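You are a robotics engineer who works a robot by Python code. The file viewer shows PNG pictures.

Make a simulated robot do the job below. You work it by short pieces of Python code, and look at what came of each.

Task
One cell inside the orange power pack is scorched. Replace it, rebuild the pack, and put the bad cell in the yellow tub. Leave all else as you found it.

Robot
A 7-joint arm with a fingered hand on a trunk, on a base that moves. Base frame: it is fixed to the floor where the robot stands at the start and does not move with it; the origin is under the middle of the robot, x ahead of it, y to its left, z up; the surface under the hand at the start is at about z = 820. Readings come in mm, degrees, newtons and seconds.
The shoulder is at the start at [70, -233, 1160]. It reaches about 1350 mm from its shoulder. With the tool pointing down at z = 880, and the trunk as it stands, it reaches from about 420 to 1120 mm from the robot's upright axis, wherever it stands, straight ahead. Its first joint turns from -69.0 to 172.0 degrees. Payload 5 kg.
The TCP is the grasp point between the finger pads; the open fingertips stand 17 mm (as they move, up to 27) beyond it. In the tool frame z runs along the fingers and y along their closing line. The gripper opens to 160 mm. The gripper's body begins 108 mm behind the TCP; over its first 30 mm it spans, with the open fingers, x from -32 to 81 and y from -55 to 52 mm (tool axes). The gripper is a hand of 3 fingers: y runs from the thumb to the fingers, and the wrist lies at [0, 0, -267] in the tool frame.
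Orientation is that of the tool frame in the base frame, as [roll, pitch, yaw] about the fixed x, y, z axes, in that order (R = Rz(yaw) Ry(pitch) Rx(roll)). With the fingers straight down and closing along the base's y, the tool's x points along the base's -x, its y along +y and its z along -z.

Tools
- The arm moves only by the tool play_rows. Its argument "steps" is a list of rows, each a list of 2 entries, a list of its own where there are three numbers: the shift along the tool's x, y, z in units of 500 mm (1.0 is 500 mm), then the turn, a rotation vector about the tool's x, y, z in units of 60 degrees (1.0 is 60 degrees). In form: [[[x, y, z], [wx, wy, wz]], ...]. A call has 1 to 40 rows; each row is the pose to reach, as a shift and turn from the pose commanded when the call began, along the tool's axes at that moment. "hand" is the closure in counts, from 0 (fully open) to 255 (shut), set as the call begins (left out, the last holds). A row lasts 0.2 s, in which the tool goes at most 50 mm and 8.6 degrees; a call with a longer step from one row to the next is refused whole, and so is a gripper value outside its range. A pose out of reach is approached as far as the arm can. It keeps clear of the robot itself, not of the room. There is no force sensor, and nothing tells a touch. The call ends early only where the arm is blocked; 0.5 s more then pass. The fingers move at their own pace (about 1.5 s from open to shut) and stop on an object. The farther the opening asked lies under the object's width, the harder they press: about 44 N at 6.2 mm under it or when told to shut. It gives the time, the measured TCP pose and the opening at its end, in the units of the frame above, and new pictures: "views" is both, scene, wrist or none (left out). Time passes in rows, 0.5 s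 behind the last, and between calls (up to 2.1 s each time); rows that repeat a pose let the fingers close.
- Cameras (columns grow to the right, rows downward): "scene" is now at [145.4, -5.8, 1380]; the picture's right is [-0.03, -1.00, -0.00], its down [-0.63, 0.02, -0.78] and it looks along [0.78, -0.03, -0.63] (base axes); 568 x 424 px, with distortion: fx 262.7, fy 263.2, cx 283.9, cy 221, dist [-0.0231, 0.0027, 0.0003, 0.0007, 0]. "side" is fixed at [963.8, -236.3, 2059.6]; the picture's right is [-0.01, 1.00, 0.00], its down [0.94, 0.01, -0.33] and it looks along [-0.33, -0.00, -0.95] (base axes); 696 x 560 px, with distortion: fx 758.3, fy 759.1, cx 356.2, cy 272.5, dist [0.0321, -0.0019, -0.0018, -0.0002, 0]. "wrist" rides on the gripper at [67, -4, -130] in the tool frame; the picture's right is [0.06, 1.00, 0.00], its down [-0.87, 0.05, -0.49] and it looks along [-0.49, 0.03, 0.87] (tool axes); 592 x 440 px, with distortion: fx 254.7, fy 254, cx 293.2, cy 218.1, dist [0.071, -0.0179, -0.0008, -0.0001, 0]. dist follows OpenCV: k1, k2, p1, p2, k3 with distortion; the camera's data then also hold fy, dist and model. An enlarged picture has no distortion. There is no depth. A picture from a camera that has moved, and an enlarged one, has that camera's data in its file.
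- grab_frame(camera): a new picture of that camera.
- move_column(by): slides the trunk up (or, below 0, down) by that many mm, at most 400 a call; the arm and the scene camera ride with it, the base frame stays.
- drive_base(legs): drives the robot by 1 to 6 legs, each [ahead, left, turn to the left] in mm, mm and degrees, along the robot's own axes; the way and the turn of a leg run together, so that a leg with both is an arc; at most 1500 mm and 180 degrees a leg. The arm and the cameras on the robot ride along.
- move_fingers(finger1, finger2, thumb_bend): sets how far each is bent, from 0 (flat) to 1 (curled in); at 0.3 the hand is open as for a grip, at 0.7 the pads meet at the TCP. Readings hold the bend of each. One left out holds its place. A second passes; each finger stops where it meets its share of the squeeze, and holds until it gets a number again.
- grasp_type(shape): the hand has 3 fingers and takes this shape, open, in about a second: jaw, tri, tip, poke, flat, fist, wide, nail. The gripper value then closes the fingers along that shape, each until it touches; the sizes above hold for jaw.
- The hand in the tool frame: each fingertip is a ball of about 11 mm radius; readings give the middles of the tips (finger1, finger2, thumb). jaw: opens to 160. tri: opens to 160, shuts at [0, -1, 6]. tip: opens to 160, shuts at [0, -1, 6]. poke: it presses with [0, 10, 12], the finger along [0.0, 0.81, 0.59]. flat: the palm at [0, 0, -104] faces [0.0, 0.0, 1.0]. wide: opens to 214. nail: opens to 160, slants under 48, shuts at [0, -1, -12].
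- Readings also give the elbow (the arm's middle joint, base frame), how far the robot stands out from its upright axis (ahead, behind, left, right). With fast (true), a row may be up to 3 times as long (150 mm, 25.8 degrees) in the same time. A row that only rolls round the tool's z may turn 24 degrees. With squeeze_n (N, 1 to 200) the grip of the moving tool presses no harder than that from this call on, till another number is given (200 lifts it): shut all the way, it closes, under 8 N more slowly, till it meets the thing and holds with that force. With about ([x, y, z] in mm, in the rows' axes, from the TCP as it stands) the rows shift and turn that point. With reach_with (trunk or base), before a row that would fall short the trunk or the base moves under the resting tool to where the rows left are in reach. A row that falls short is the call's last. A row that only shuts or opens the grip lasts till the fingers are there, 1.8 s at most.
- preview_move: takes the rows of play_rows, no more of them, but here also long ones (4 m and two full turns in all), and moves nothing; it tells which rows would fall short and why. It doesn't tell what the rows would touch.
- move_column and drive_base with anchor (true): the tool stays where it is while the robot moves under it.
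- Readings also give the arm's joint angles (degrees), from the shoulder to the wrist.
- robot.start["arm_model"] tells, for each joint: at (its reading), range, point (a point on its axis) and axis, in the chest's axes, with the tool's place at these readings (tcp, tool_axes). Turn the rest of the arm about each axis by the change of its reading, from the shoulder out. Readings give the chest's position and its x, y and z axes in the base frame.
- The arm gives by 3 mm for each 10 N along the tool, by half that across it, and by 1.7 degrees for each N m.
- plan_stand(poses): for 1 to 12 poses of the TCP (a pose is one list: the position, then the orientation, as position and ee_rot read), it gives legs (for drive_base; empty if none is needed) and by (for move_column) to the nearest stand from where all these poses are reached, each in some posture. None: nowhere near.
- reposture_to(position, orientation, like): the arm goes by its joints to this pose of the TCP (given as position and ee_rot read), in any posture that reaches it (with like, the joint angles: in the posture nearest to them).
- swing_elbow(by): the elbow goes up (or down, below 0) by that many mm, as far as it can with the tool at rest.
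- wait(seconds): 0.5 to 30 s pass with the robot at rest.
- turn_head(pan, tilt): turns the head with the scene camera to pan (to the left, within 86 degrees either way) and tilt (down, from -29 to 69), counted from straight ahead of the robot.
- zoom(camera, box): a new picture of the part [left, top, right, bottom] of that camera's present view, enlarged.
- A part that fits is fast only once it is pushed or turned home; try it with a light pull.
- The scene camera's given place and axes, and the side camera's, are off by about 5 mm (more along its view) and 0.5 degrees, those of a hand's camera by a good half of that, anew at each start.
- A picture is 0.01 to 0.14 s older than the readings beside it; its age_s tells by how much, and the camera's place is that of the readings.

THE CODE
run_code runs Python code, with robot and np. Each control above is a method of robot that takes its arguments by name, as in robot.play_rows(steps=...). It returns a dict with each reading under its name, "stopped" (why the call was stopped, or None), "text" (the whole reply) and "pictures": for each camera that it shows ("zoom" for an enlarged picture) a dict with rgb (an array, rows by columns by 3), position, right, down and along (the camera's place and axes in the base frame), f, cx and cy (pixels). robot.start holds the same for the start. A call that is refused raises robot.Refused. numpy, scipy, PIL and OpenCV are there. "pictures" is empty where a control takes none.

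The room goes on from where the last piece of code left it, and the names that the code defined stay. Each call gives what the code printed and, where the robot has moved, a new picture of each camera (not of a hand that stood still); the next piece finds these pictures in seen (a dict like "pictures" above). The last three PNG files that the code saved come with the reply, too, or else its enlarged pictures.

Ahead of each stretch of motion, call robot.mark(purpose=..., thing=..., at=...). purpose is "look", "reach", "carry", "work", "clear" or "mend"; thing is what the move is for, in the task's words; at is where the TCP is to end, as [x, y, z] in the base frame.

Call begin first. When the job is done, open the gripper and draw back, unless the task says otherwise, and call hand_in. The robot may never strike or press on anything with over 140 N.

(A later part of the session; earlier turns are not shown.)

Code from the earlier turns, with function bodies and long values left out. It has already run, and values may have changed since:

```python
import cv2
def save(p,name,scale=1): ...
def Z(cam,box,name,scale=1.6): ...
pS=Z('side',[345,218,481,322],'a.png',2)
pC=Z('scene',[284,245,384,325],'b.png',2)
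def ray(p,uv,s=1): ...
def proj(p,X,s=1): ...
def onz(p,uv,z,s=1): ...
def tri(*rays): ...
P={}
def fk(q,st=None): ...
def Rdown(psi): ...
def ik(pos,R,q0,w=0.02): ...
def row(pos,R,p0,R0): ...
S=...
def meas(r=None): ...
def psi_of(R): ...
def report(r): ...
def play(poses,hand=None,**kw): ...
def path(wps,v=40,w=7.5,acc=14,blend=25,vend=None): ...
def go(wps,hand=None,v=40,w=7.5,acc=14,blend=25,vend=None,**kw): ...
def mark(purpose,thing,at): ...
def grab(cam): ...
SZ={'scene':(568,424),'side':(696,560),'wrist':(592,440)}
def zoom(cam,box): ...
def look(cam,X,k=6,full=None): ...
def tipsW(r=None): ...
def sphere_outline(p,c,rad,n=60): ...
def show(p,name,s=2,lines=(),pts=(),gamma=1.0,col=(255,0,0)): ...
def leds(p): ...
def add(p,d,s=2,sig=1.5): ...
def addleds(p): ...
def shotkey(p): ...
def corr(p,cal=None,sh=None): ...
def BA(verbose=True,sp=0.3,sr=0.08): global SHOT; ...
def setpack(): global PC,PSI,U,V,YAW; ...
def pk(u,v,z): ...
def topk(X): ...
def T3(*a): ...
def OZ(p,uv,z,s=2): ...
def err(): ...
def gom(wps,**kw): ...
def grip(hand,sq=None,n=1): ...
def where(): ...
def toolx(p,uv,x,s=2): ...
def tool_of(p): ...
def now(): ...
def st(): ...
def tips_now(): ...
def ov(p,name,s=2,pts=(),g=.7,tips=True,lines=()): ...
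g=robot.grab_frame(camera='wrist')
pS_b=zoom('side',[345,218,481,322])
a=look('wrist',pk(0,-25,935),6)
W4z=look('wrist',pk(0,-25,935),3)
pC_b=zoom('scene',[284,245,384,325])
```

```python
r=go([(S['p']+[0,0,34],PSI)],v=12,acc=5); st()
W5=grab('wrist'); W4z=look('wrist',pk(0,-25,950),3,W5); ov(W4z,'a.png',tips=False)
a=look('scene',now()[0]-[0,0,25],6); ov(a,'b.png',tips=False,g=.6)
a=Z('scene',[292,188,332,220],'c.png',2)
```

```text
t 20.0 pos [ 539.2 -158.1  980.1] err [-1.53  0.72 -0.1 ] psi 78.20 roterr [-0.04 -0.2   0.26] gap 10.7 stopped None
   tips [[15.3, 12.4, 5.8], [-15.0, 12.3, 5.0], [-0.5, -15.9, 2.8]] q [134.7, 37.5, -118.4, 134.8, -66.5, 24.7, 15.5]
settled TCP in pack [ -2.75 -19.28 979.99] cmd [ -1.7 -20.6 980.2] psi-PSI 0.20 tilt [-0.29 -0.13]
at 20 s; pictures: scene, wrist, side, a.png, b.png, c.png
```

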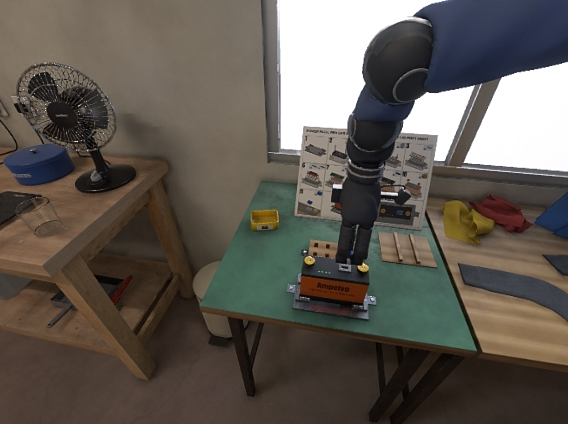

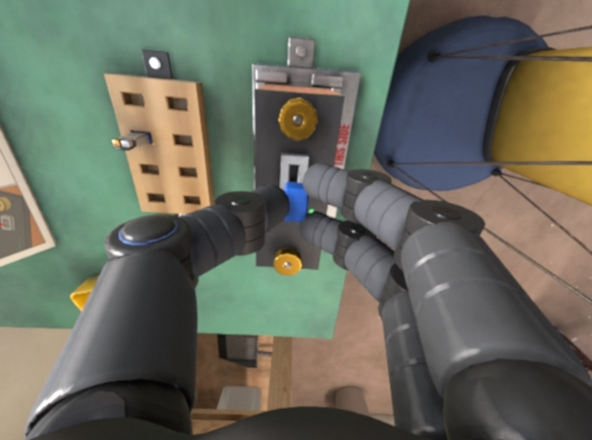

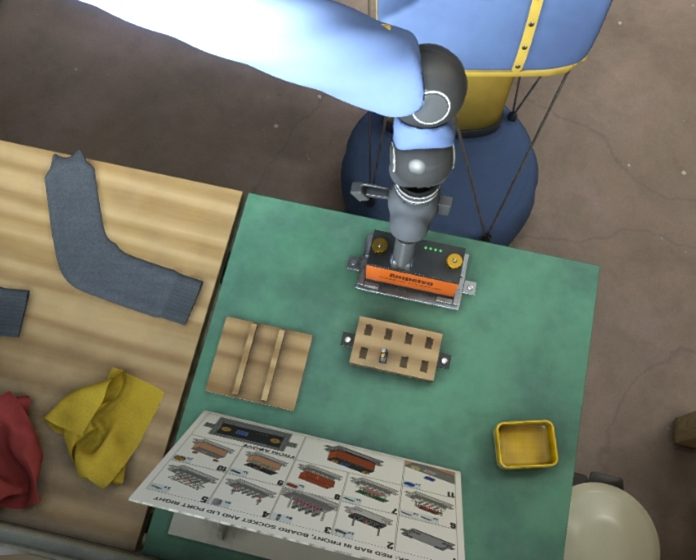

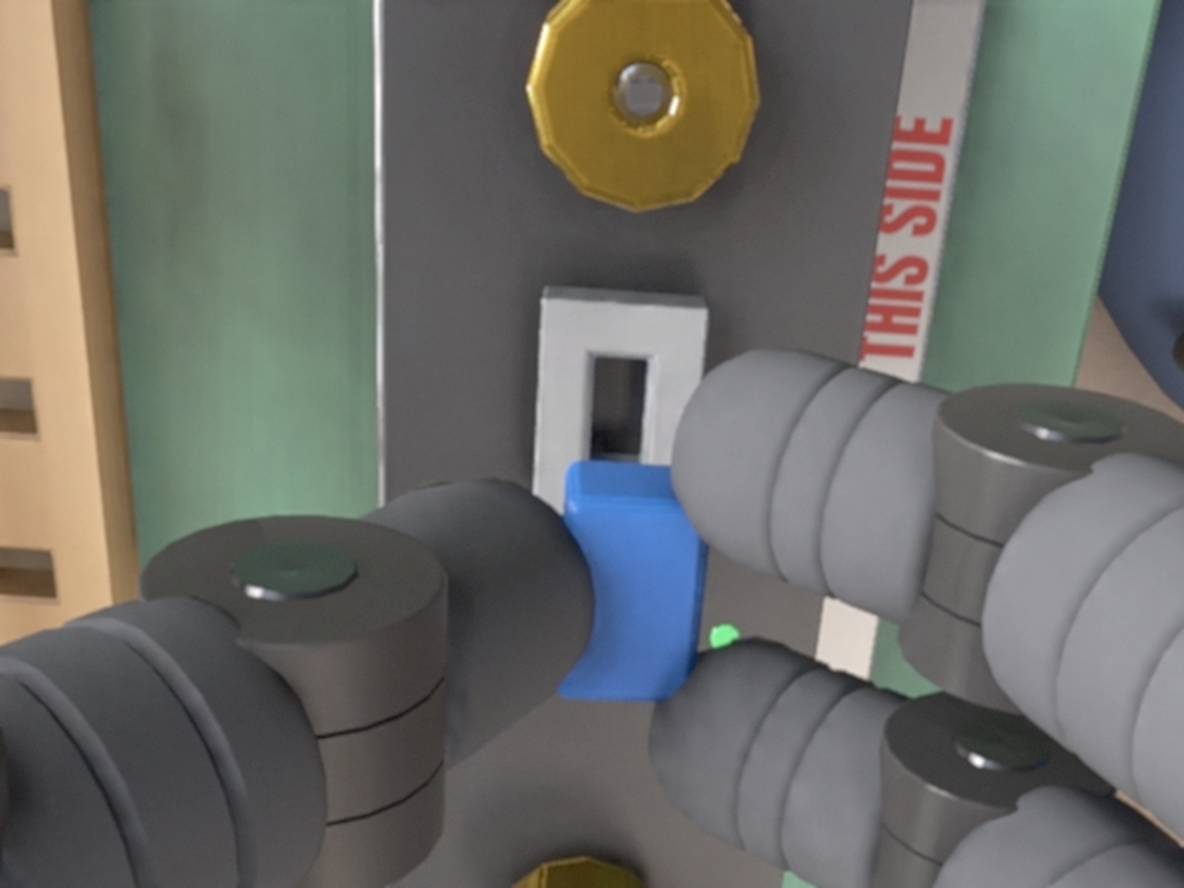

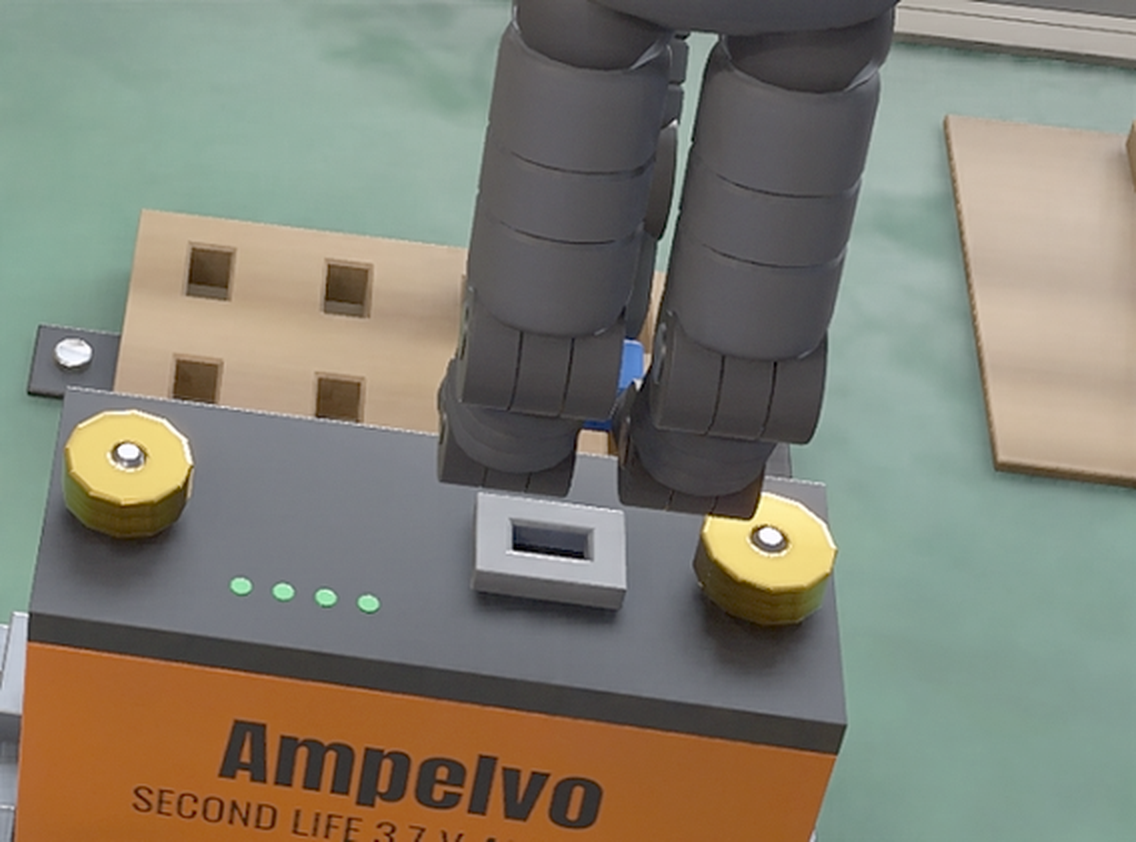

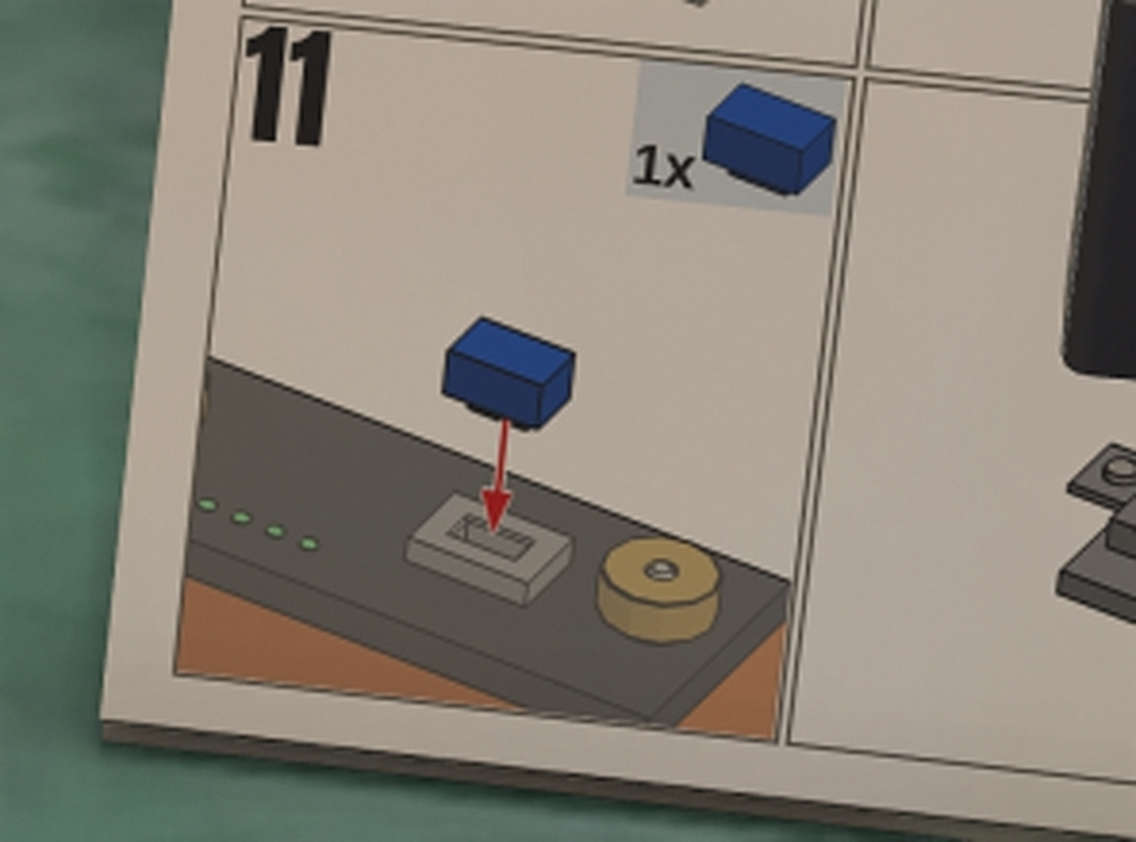

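```python
F=grab('side'); q=corr(F)
lines=[]
for u in range(-100,351,50): lines.append(np.array([pk(u,v,820.5) for v in range(-350,351,50)]))
for v in range(-350,351,50): lines.append(np.array([pk(u,v,820.5) for u in range(-100,351,50)]))
show(q,'a.png',2,lines,pts=[pk(0,0,820.5)])
TC=look('scene',pk(210,-215,825),5); ov(TC,'b.png',tips=False,g=.8)
TS=look('side',pk(210,-215,825),5); ov(TS,'c.png',tips=False,g=.8)
```

```text
at 20 s; pictures: a.png, b.png, c.png
```

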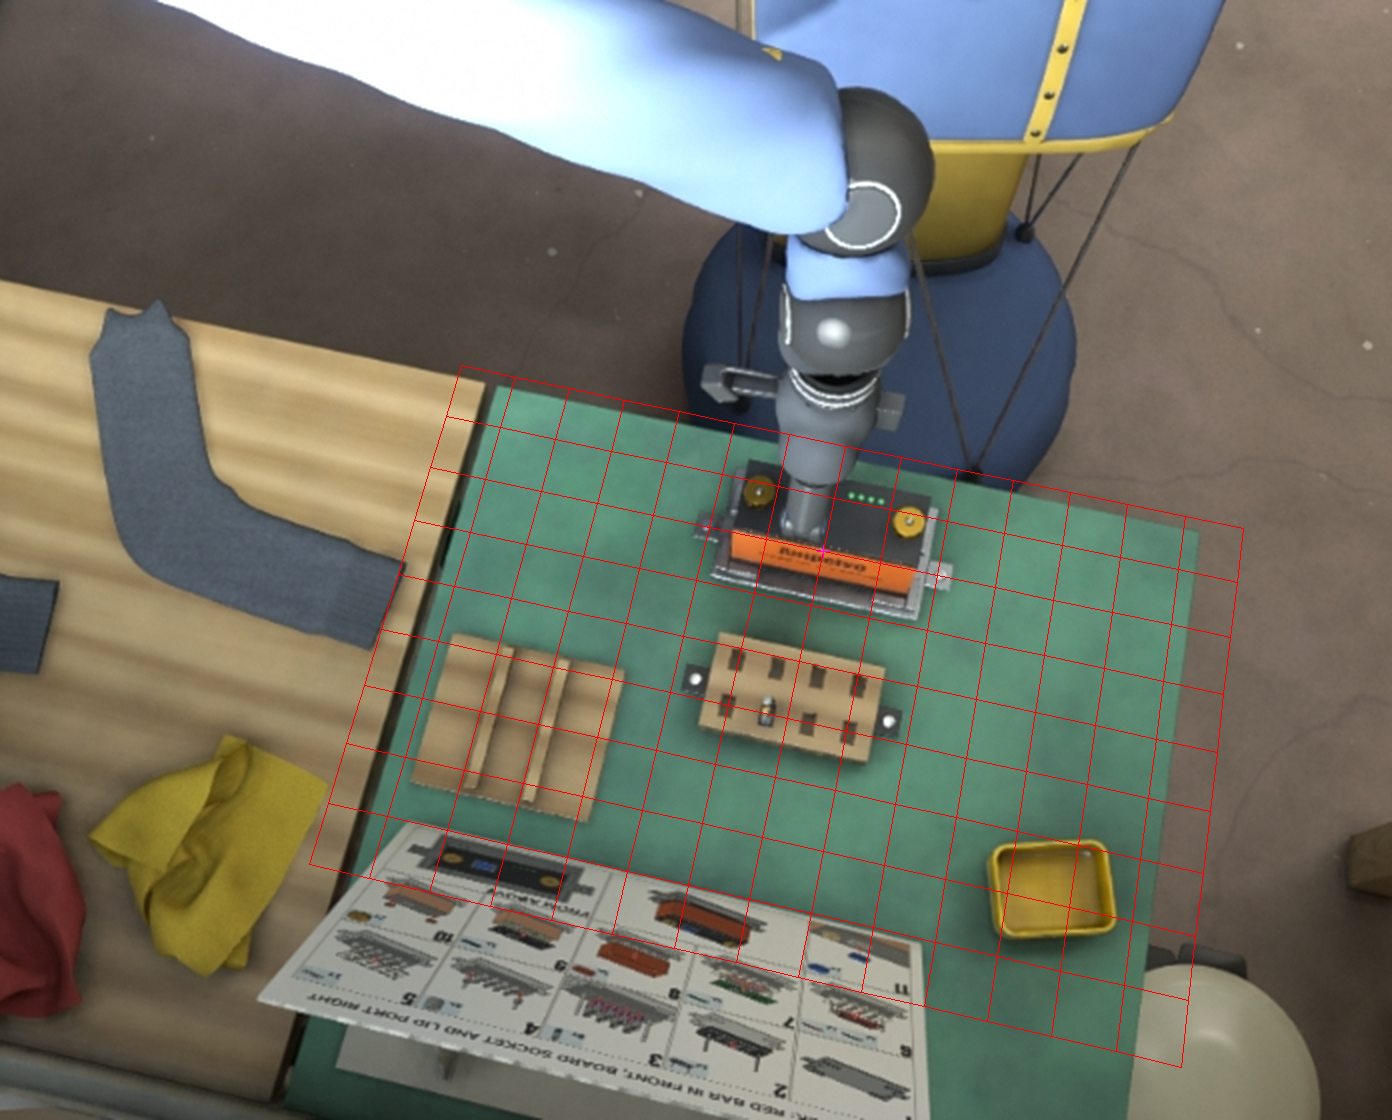

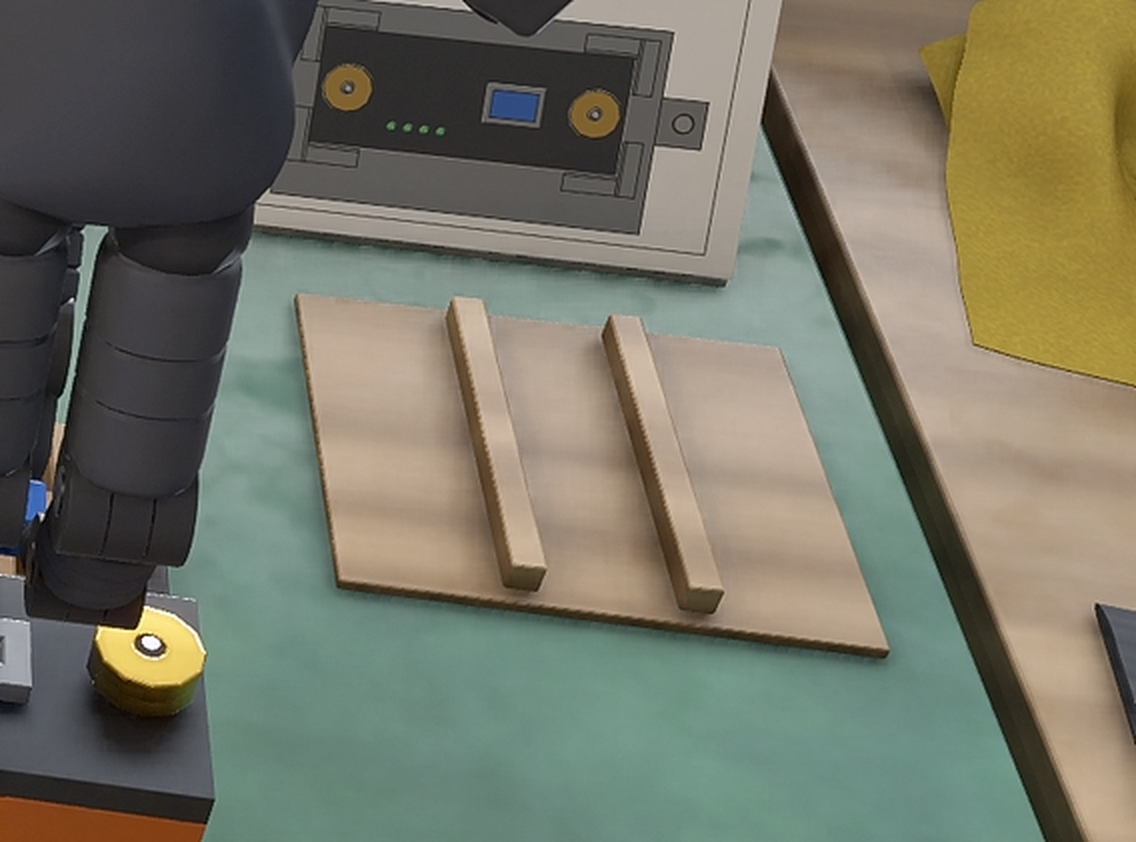

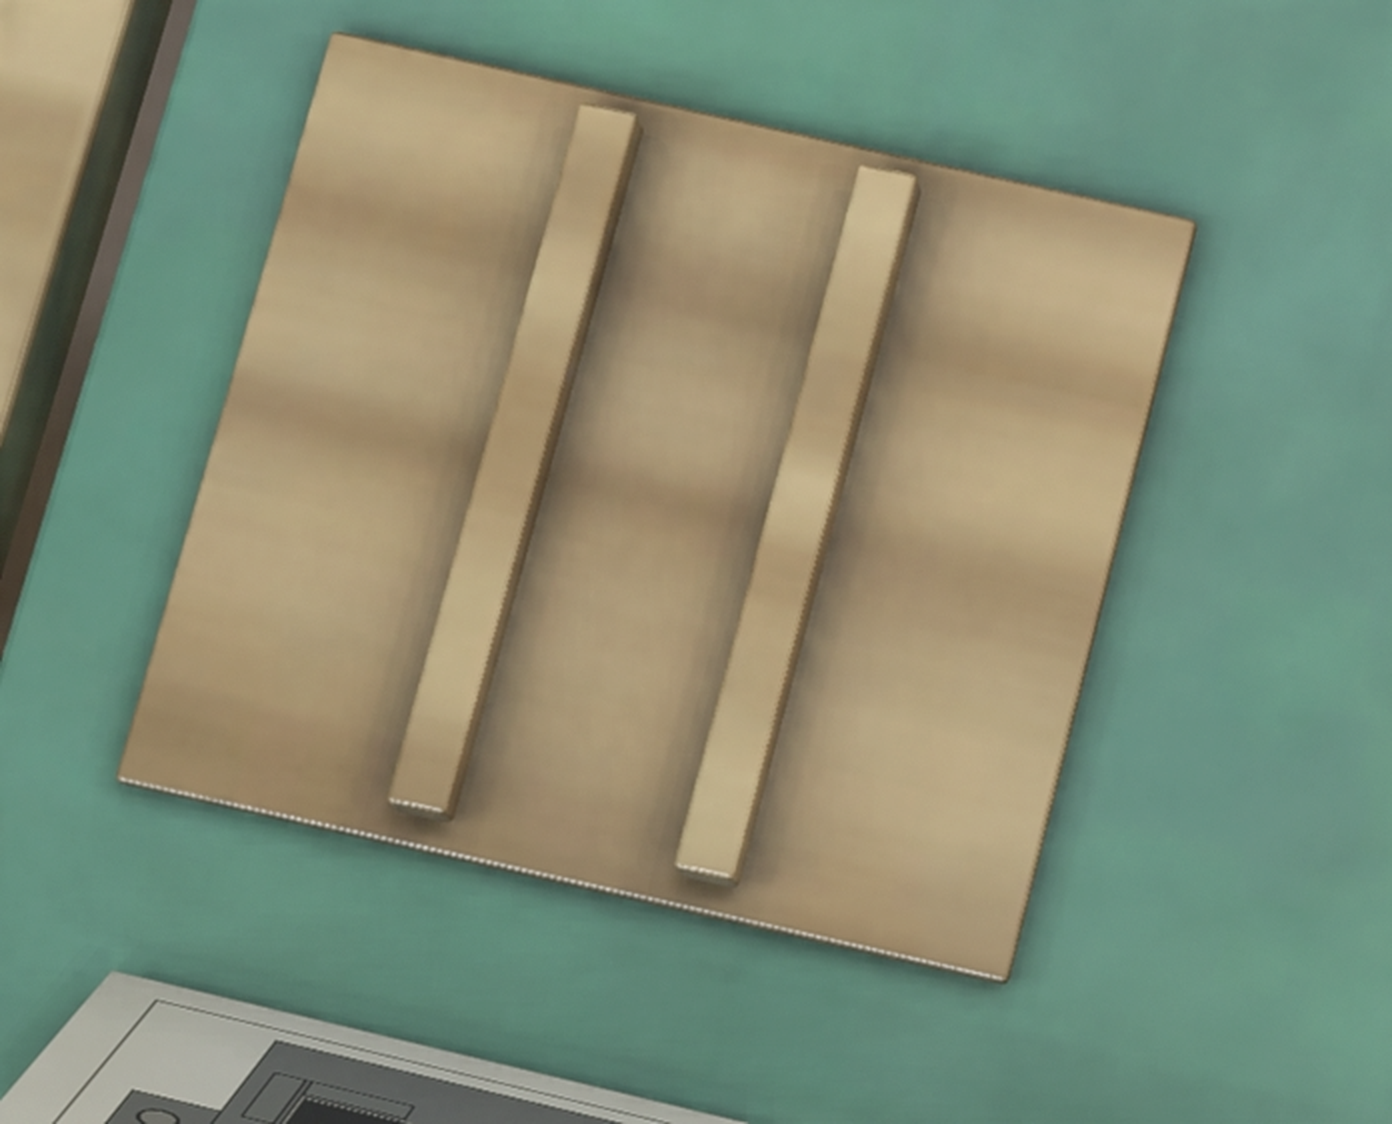

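```python
for n,a,b in (('tray nL',(1196,222),(336,580)),('tray nR',(332,33),(889,651)),('tray fL',(1006,978),(297,294)),('tray fR',(118,777),(780,348)),
 ('railL nL',(915,176),(512,566)),('railL nR',(860,165),(546,568)),('railL fL',(732,875),(452,297)),('railR nR',(581,104),(723,591)),('railR fR',(388,799),(638,317))):
    print(n,T3((TS,a),(TC,b)))
print('cradle tab',T3((pS,(50,414)),(pC,(1024,634))),T3((pS,(1349,689)),(pC,(70,488))))
# plug in the hand
p,R=now()
def intool(pic,uv,z,s=2):
    o,d=ray(corr(pic),uv,s); tp,tR=tool_of(pic); o=tR.T@(o-tp);d=tR.T@d; return o+d*(z-o[2])/d[2]
for z in (4,5,6,7): print(z,[intool(W4z,uv,z) for uv in ((567,497),(690,698),(562,697),(706,545))])
print([intool(W4z,(575,462),z) for z in (14,15,16,17,18)])
print('port',[OZ(W4z,uv,927.5) for uv in ((586,352),(655,355),(541,297),(708,306))], 'stud',OZ(W4z,(641,91),935.6))
```

```text
tray nL (array([ 140.12, -139.52,  822.81]), [0.37, 0.37])
tray nR (array([ 140.15, -289.28,  822.53]), [0.17, 0.17])
tray fL (array([ 268.79, -140.21,  822.64]), [0.06, 0.06])
tray fR (array([ 268.84, -289.25,  822.69]), [0.08, 0.08])
railL nL (array([ 144.93, -186.09,  832.53]), [0.11, 0.11])
railL nR (array([ 145.25, -195.32,  833.1 ]), [0.17, 0.17])
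railL fL (array([ 263.77, -185.96,  832.64]), [0.31, 0.31])
railR nR (array([ 145.25, -243.19,  832.77]), [0.23, 0.23])
railR fR (array([ 264.14, -243.  ,  832.66]), [0.58, 0.58])
cradle tab (array([ -11.59, -111.29,  822.29]), [0.49, 0.49]) (array([-11.46, 111.91, 822.47]), [0.04, 0.04])
4 [array([10.46, -7.69,  4.  ]), array([-10.33,   5.63,   4.  ]), array([-11.07,  -7.14,   4.  ]), array([6.44, 5.67, 4.  ])]
5 [array([10.04, -7.7 ,  5.  ]), array([-10.91,   5.72,   5.  ]), array([-11.65,  -7.15,   5.  ]), array([5.99, 5.76, 5.  ])]
6 [array([ 9.62, -7.71,  6.  ]), array([-11.48,   5.81,   6.  ]), array([-12.23,  -7.15,   6.  ]), array([5.54, 5.85, 6.  ])]
7 [array([ 9.2 , -7.73,  7.  ]), array([-12.06,   5.9 ,   7.  ]), array([-12.81,  -7.16,   7.  ]), array([5.09, 5.94, 7.  ])]
[array([10.03, -7.19, 14.  ]), array([ 9.64, -7.2 , 15.  ]), array([ 9.25, -7.2 , 16.  ]), array([ 8.85, -7.21, 17.  ]), array([ 8.46, -7.22, 18.  ])]
port [array([  4.29, -28.56, 927.5 ]), array([ -4.06, -28.77, 927.5 ]), array([ 10.02, -34.87, 927.5 ]), array([ -9.88, -35.17, 927.5 ])] stud [  0.07 -59.91 935.6 ]
at 20 s; pictures: none, as the robot has not moved
```

```python
RK=look('wrist',pk(135,-35,839),5,W5); ov(RK,'a.png',tips=False,g=.8)
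PT=look('wrist',pk(0,-22,927),6,W5); ov(PT,'b.png',tips=False,g=.8)
RS=look('side',pk(135,0,839),5.5); ov(RS,'c.png',tips=False,g=.8)
```

```text
at 20 s; pictures: a.png, b.png, c.png
```

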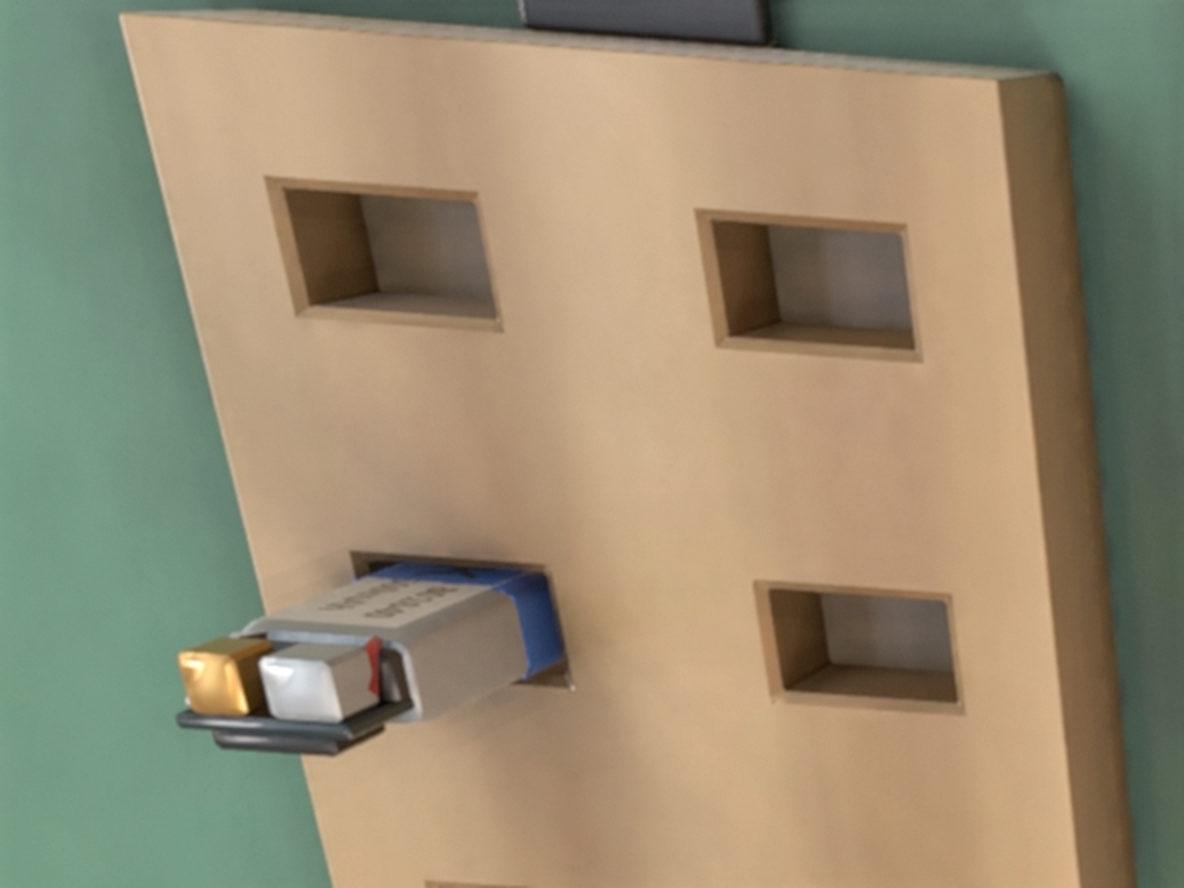

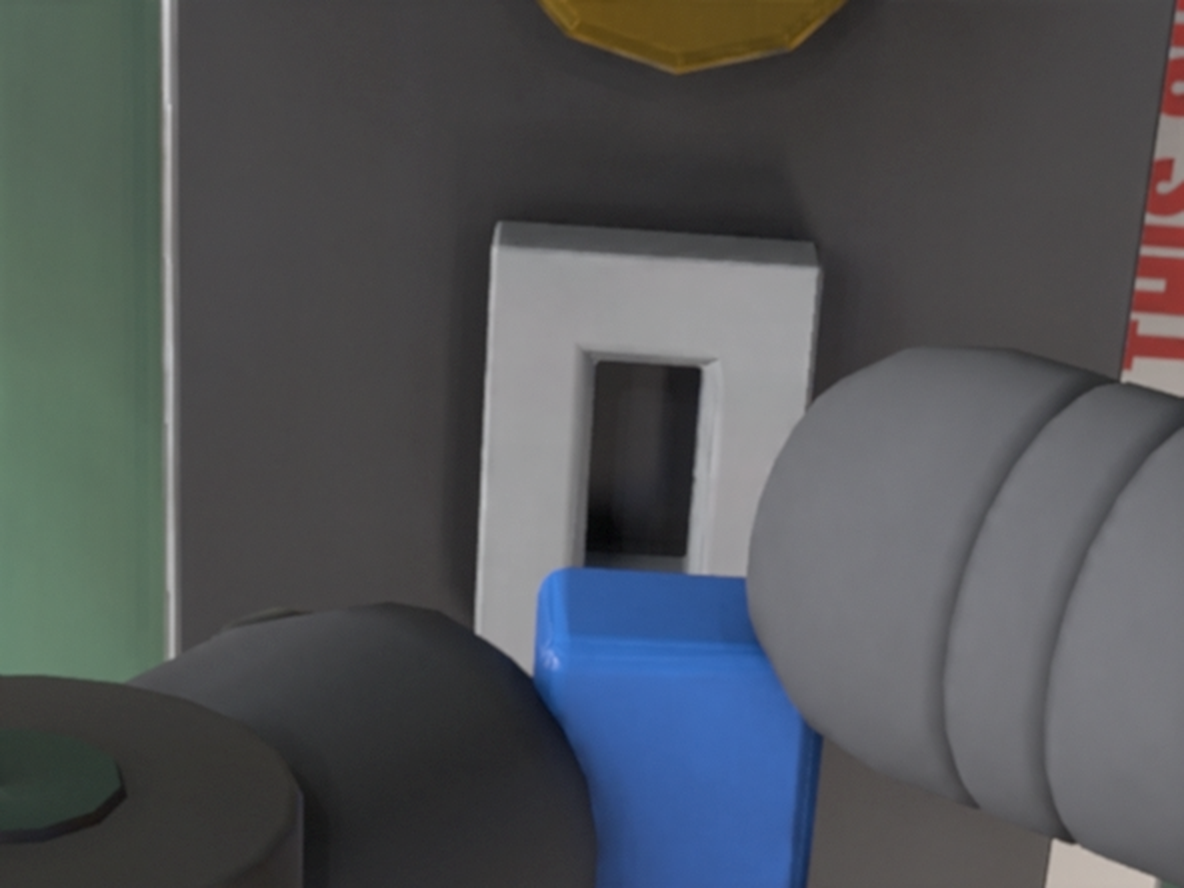

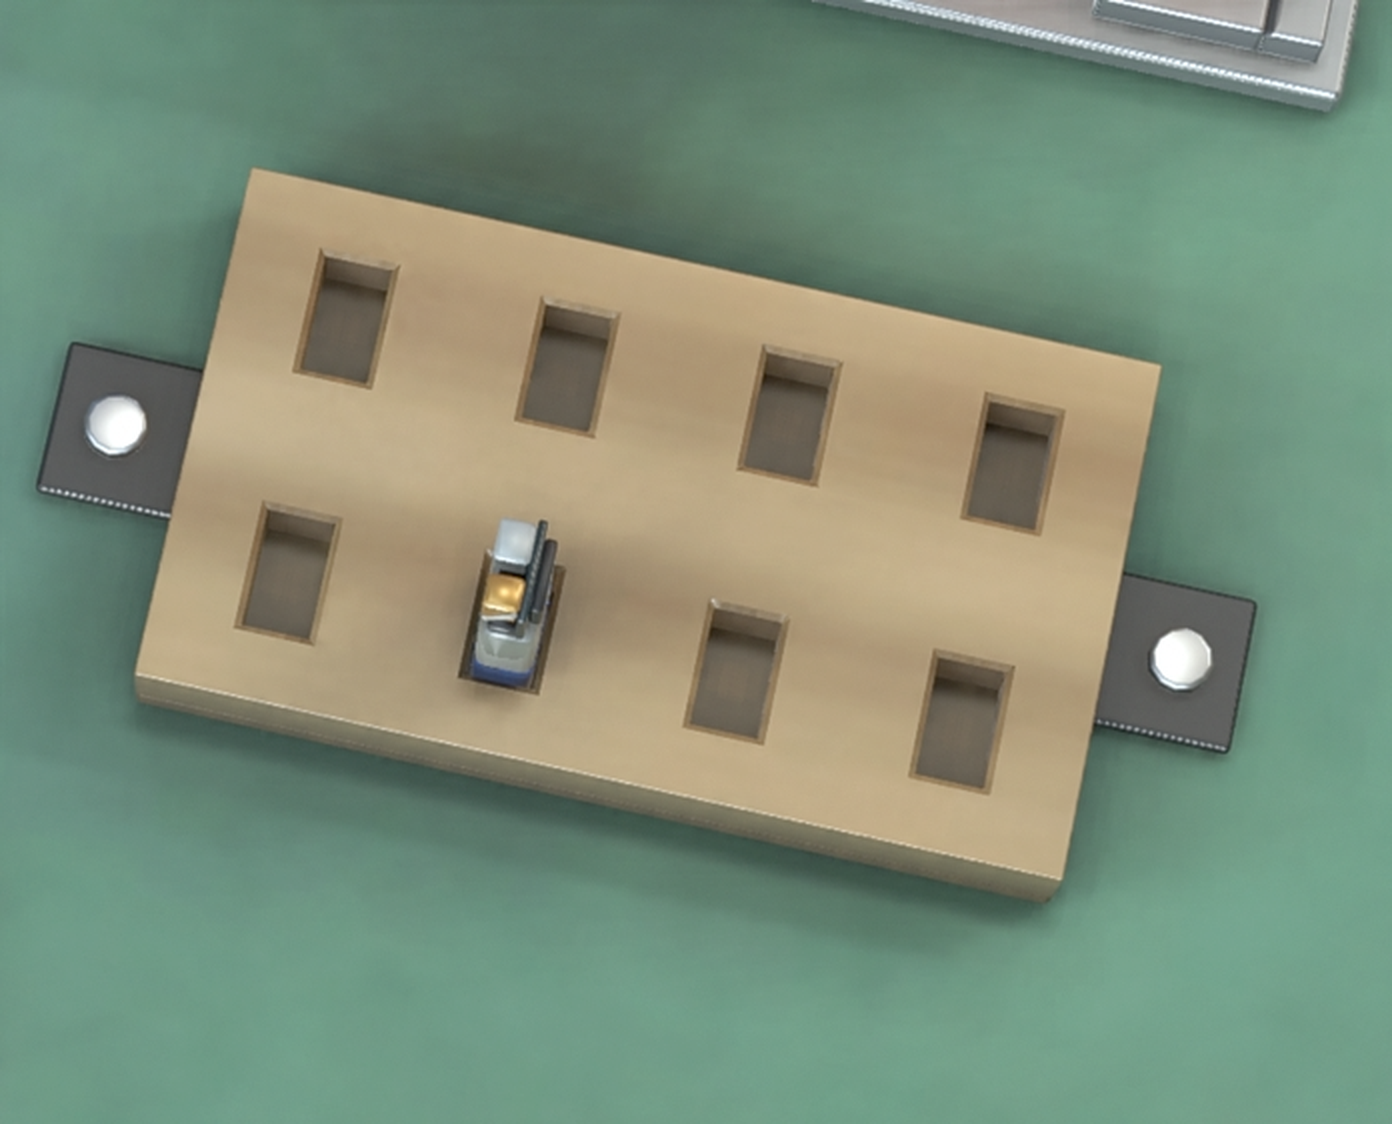

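```python
print('wrist',[OZ(RK,uv,839) for uv in ((695,209),(907,224),(922,363),(716,347))])
print('inner',[OZ(RK,uv,838) for uv in ((712,221),(902,233),(915,350),(728,336))])
for c in (((321,248),(400,265),(372,389),(293,372)),((986,392),(1065,410),(1040,535),(961,518)),((934,650),(1015,666),(989,794),(909,776)),((263,501),(343,518),(314,645),(234,628))):
    a=np.array([OZ(RS,uv,839) for uv in c]); print(a.mean(0),np.ptp(a,axis=0))
print('port',[OZ(PT,uv,927.5) for uv in ((577,346),(722,357))],[OZ(PT,uv,926.5) for uv in ((595,360),(703,366))])
print('cell gold top',T3((RS,(503,594)),(RK,(214,682))),'silver top',T3((RS,(515,538)),(RK,(297,688))))
```

```text
wrist [array([124.36, -57.33, 839.  ]), array([104.49, -57.39, 839.  ]), array([104.65, -45.08, 839.  ]), array([124.4 , -45.17, 839.  ])]
inner [array([123.37, -56.29, 838.  ]), array([105.44, -56.47, 838.  ]), array([105.55, -46.07, 838.  ]), array([123.52, -46.11, 838.  ])]
[114.71 -50.71 839.  ] [19.7  12.17  0.  ]
[114.7   51.24 839.  ] [19.77 12.07  0.  ]
[154.73  51.17 839.  ] [19.69 12.18  0.  ]
[154.69 -50.84 839.  ] [19.84 12.24  0.  ]
port [array([  4.38, -28.92, 927.5 ]), array([ -4.48, -28.85, 927.5 ])] [array([  3.23, -27.81, 926.5 ]), array([ -3.4 , -27.89, 926.5 ])]
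cell gold top (array([158.69, -18.81, 873.64]), [0.05, 0.05]) silver top (array([150.56, -18.96, 874.83]), [0.21, 0.21])
at 20 s; pictures: none, as the robot has not moved
```

```python
PLUGPARK=(-30,-155)
mark('carry','blue plug: set it aside',pk(*PLUGPARK,841))
r=go([(pk(-22,-140,978),PSI),(pk(*PLUGPARK,900),PSI),(pk(*PLUGPARK,844.5),PSI)],v=40,acc=12,blend=25,vend=5); st()
W6=grab('wrist'); a=look('wrist',pk(*PLUGPARK,832),4,W6); ov(a,'a.png',tips=False)
a=look('scene',pk(*PLUGPARK,828),6); ov(a,'b.png',tips=False,g=.6,pts=[pk(*PLUGPARK,820)])
```

```text
t 22.7 pos [ 485.2 -284.1  845.7] err [0.24 0.23 1.2 ] psi 78.20 roterr [-0.14 -0.18  0.26] gap 10.7 stopped None
   tips [[15.3, 12.4, 5.8], [-15.0, 12.3, 5.0], [-0.5, -15.9, 2.8]] q [128.1, 52.6, -129.6, 143.2, -68.2, 6.9, 6.0]
settled TCP in pack [ -30.46 -155.24  845.72] cmd [ -30.  -155.   844.5] psi-PSI 0.35 tilt [-0.29 -0.29]
at 23 s; pictures: scene, wrist, side, a.png, b.png
```

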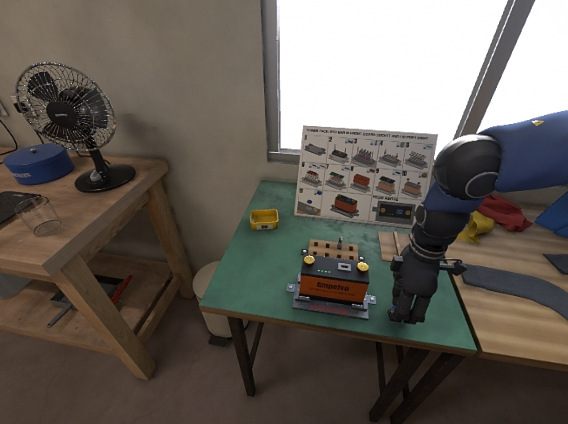

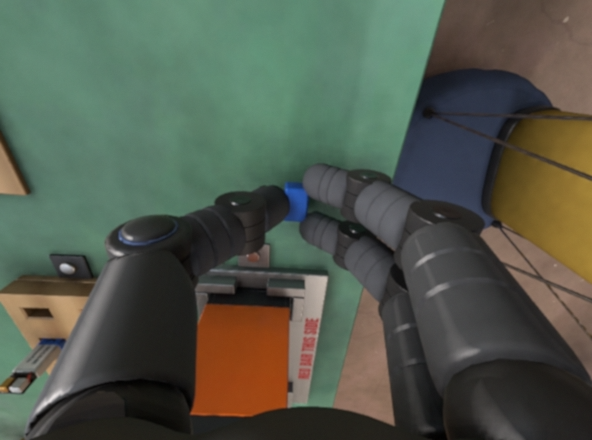

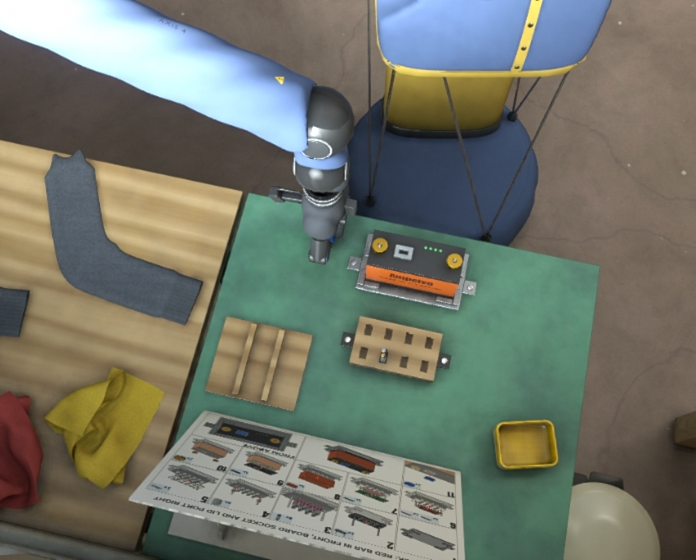

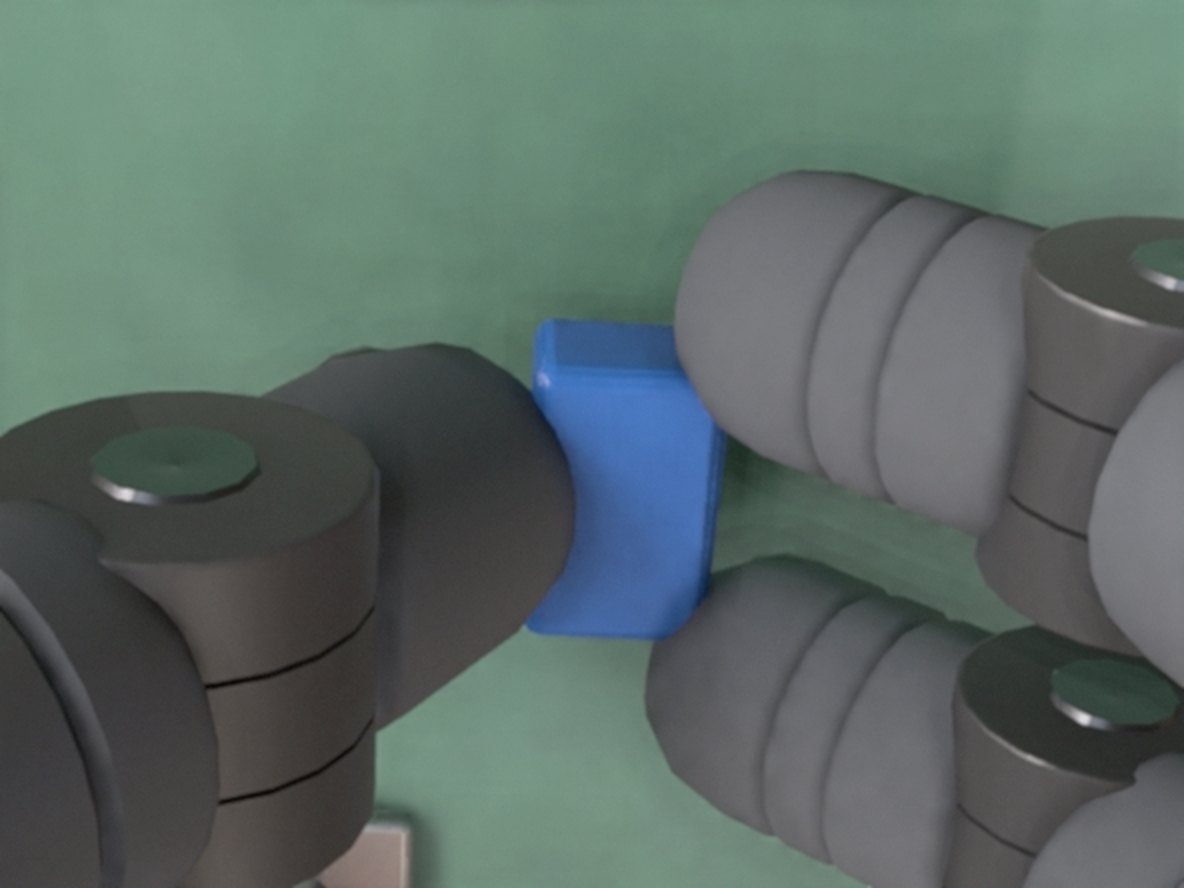

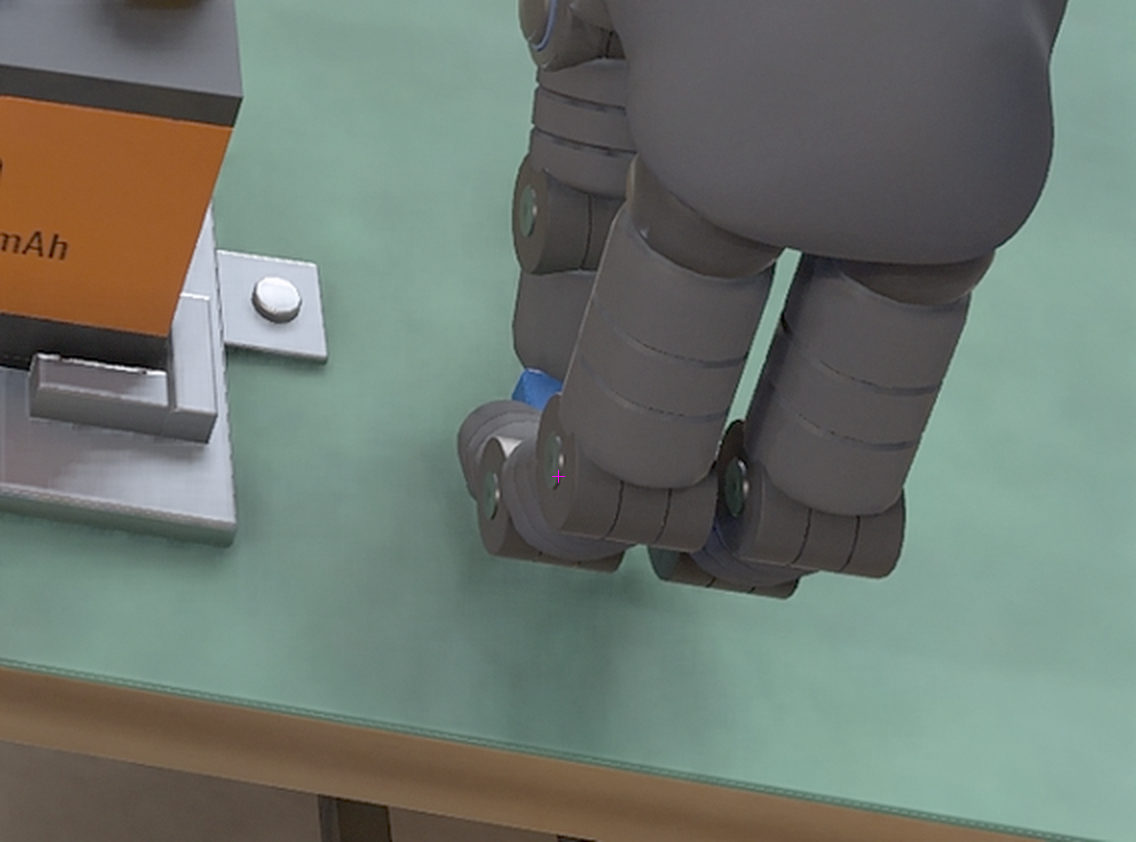

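```python
FT=[P['rackboltR'],pk(-62,-90,826),pk(140,-140,822.7)]
def feat(X,k=6): return look('wrist',X,k)
def track(p0,X,half=45):
    """shift in px (at p0's zoom) of the patch round X between picture p0 and a new picture of the same box"""
    f0=p0['f']/254.7; W,H=SZ['wrist']
    p1=look('wrist',X,f0)
    u,v=np.round(proj(corr(p0),X)[0]).astype(int)
    u=int(np.clip(u,half,p0['rgb'].shape[1]-half-1)); v=int(np.clip(v,half,p0['rgb'].shape[0]-half-1))
    T=p0['rgb'][v-half:v+half+1,u-half:u+half+1]
    m=cv2.matchTemplate(p1['rgb'],T,cv2.TM_CCOEFF_NORMED); _,mx,_,(x,y)=cv2.minMaxLoc(m)
    def sub(a,b,c): return 0.5*(a-c)/(a-2*b+c)
    dx=sub(*m[y,x-1:x+2]) if 0<x<m.shape[1]-1 else 0; dy=sub(*m[y-1:y+2,x]) if 0<y<m.shape[0]-1 else 0
    n0=np.array([(u-p0['cx'])/p0['f'],(v-p0['cy'])/p0['f'],1]); n1=np.array([(x+dx+half-p1['cx'])/p1['f'],(y+dy+half-p1['cy'])/p1['f'],1])
    return n0,n1,mx,p1
def moved(refs):
    """true camera shift since refs [(picture,X)], taking the orientation as unchanged"""
    A=[];b=[]
    for p0,X in refs:
        n0,n1,mx,p1=track(p0,X); q=corr(p0); Rc=np.array([q['right'],q['down'],q['along']]).T
        d0=Rc@n0; Xw=q['position']+d0*(X[2]-q['position'][2])/d0[2]; d=Rc@n1; d/=np.linalg.norm(d)
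        M=np.eye(3)-np.outer(d,d); A.append(M); b.append(M@(Xw-q['position']))
        if mx<.8: print('weak match',mx)
    t=np.linalg.lstsq(np.vstack(A),np.concatenate(b),rcond=None)[0]; return np.array([t@U,t@V,t[2]])
refs=[(feat(X),X) for X in FT]
r=go([(pk(*PLUGPARK,840.7),PSI)],v=2,acc=2); st(); print('true move',moved(refs))
a=look('wrist',pk(*PLUGPARK,832),4); ov(a,'a.png',tips=False)
```

```text
t 23.7 pos [ 484.8 -284.1  840. ] err [-0.16  0.23 -0.7 ] psi 78.10 roterr [-0.02 -0.1   0.16] gap 10.7 stopped None
   tips [[15.3, 12.4, 5.8], [-15.0, 12.3, 5.0], [-0.5, -15.9, 2.8]] q [127.6, 52.3, -130.2, 143.0, -67.6, 6.0, 5.9]
settled TCP in pack [ -29.11 -153.71  841.06] cmd [ -30.  -155.   840.7] psi-PSI 0.25 tilt [-0.23 -0.12]
true move [ 0.47  0.56 -4.85]
at 24 s; pictures: scene, wrist, side, a.png
```

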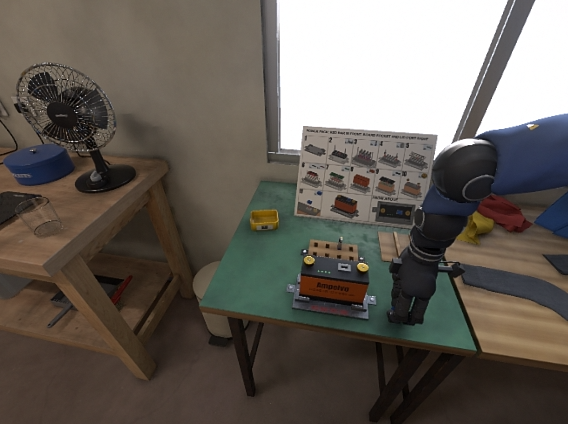

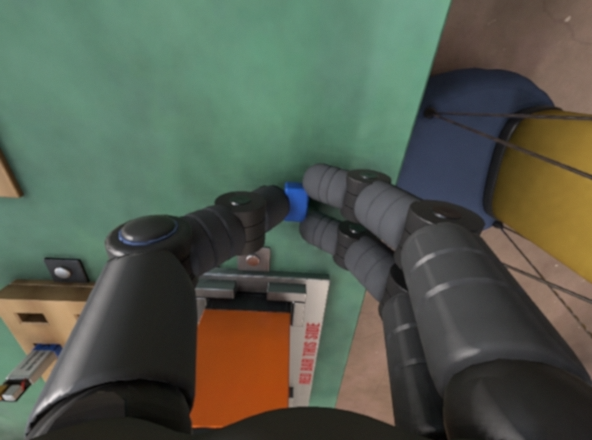

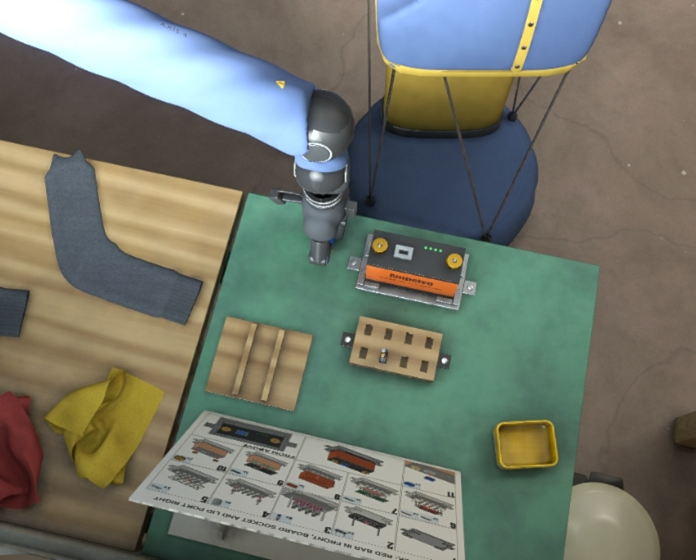

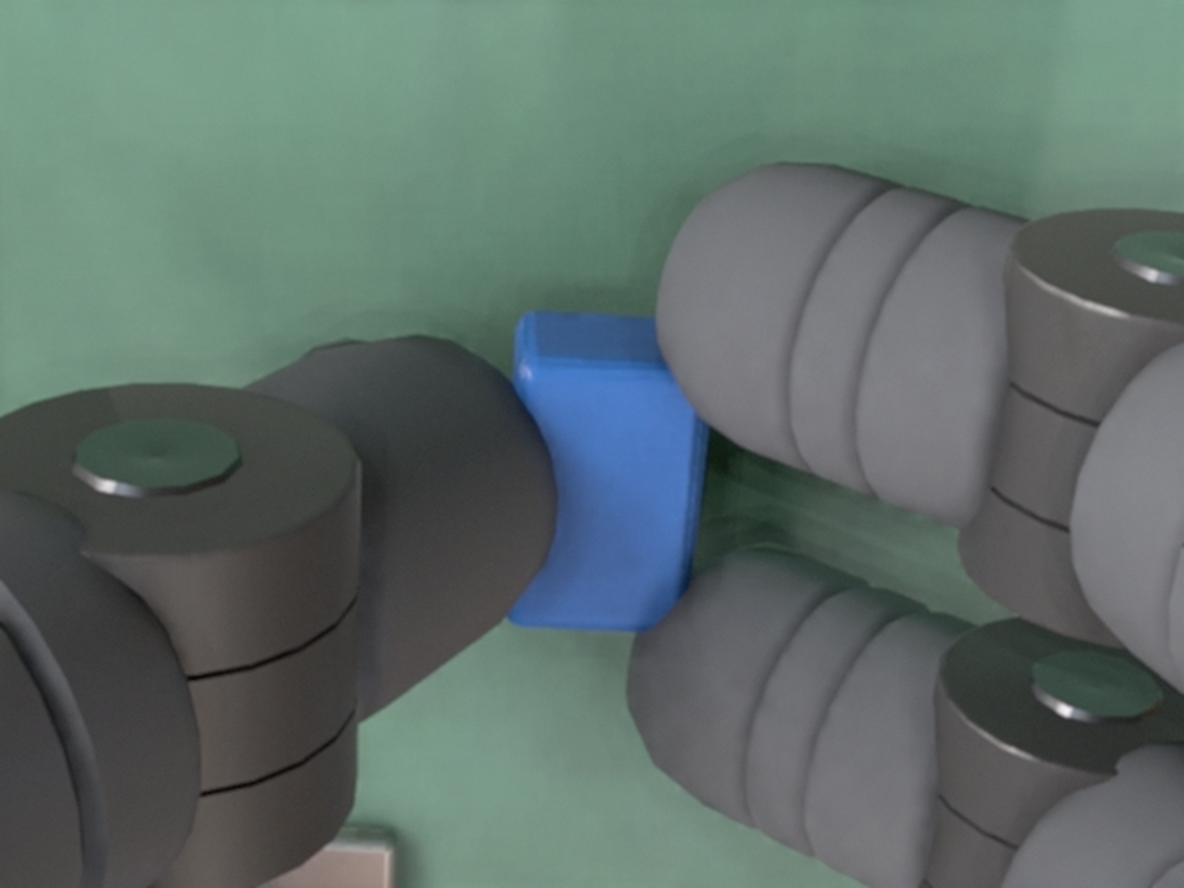

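```python
HB=[246,160,346,234.3]
def handpic(): return zoom('wrist',HB)
def hshift(a,b,u,v,half=30):
    T=a['rgb'][v-half:v+half+1,u-half:u+half+1]; m=cv2.matchTemplate(b['rgb'],T,cv2.TM_CCOEFF_NORMED); _,mx,_,(x,y)=cv2.minMaxLoc(m)
    sub=lambda a,b,c:0.5*(a-c)/(a-2*b+c)
    return np.array([x+sub(*m[y,x-1:x+2])+half-u,y+sub(*m[y-1:y+2,x])+half-v])
refs=[(feat(X),X) for X in FT]; h0=handpic()
r=go([(pk(*PLUGPARK,839.0),PSI)],v=2,acc=2); st(); print('true move',moved(refs))
h1=handpic(); print(hshift(h0,h1,250,160),hshift(h0,h1,250,350)); save(h1,'a.png',1.5)
```

```text
t 24.3 pos [ 483.6 -284.1  840.8] err [-1.36  0.23  1.8 ] psi 78.20 roterr [-0.04 -0.2   0.26] gap 10.7 stopped None
   tips [[15.3, 12.4, 5.8], [-15.0, 12.3, 5.0], [-0.5, -15.9, 2.8]] q [127.5, 52.3, -130.2, 143.1, -67.6, 5.8, 6.0]
settled TCP in pack [ -30.7  -154.89  839.15] cmd [ -30. -155.  839.] psi-PSI 0.24 tilt [-0.24 -0.16]
true move [-1.19 -0.12 -1.23]
[-0.02  0.03] [-0.21 -0.  ]
at 24 s; pictures: scene, wrist, side, a.png
```

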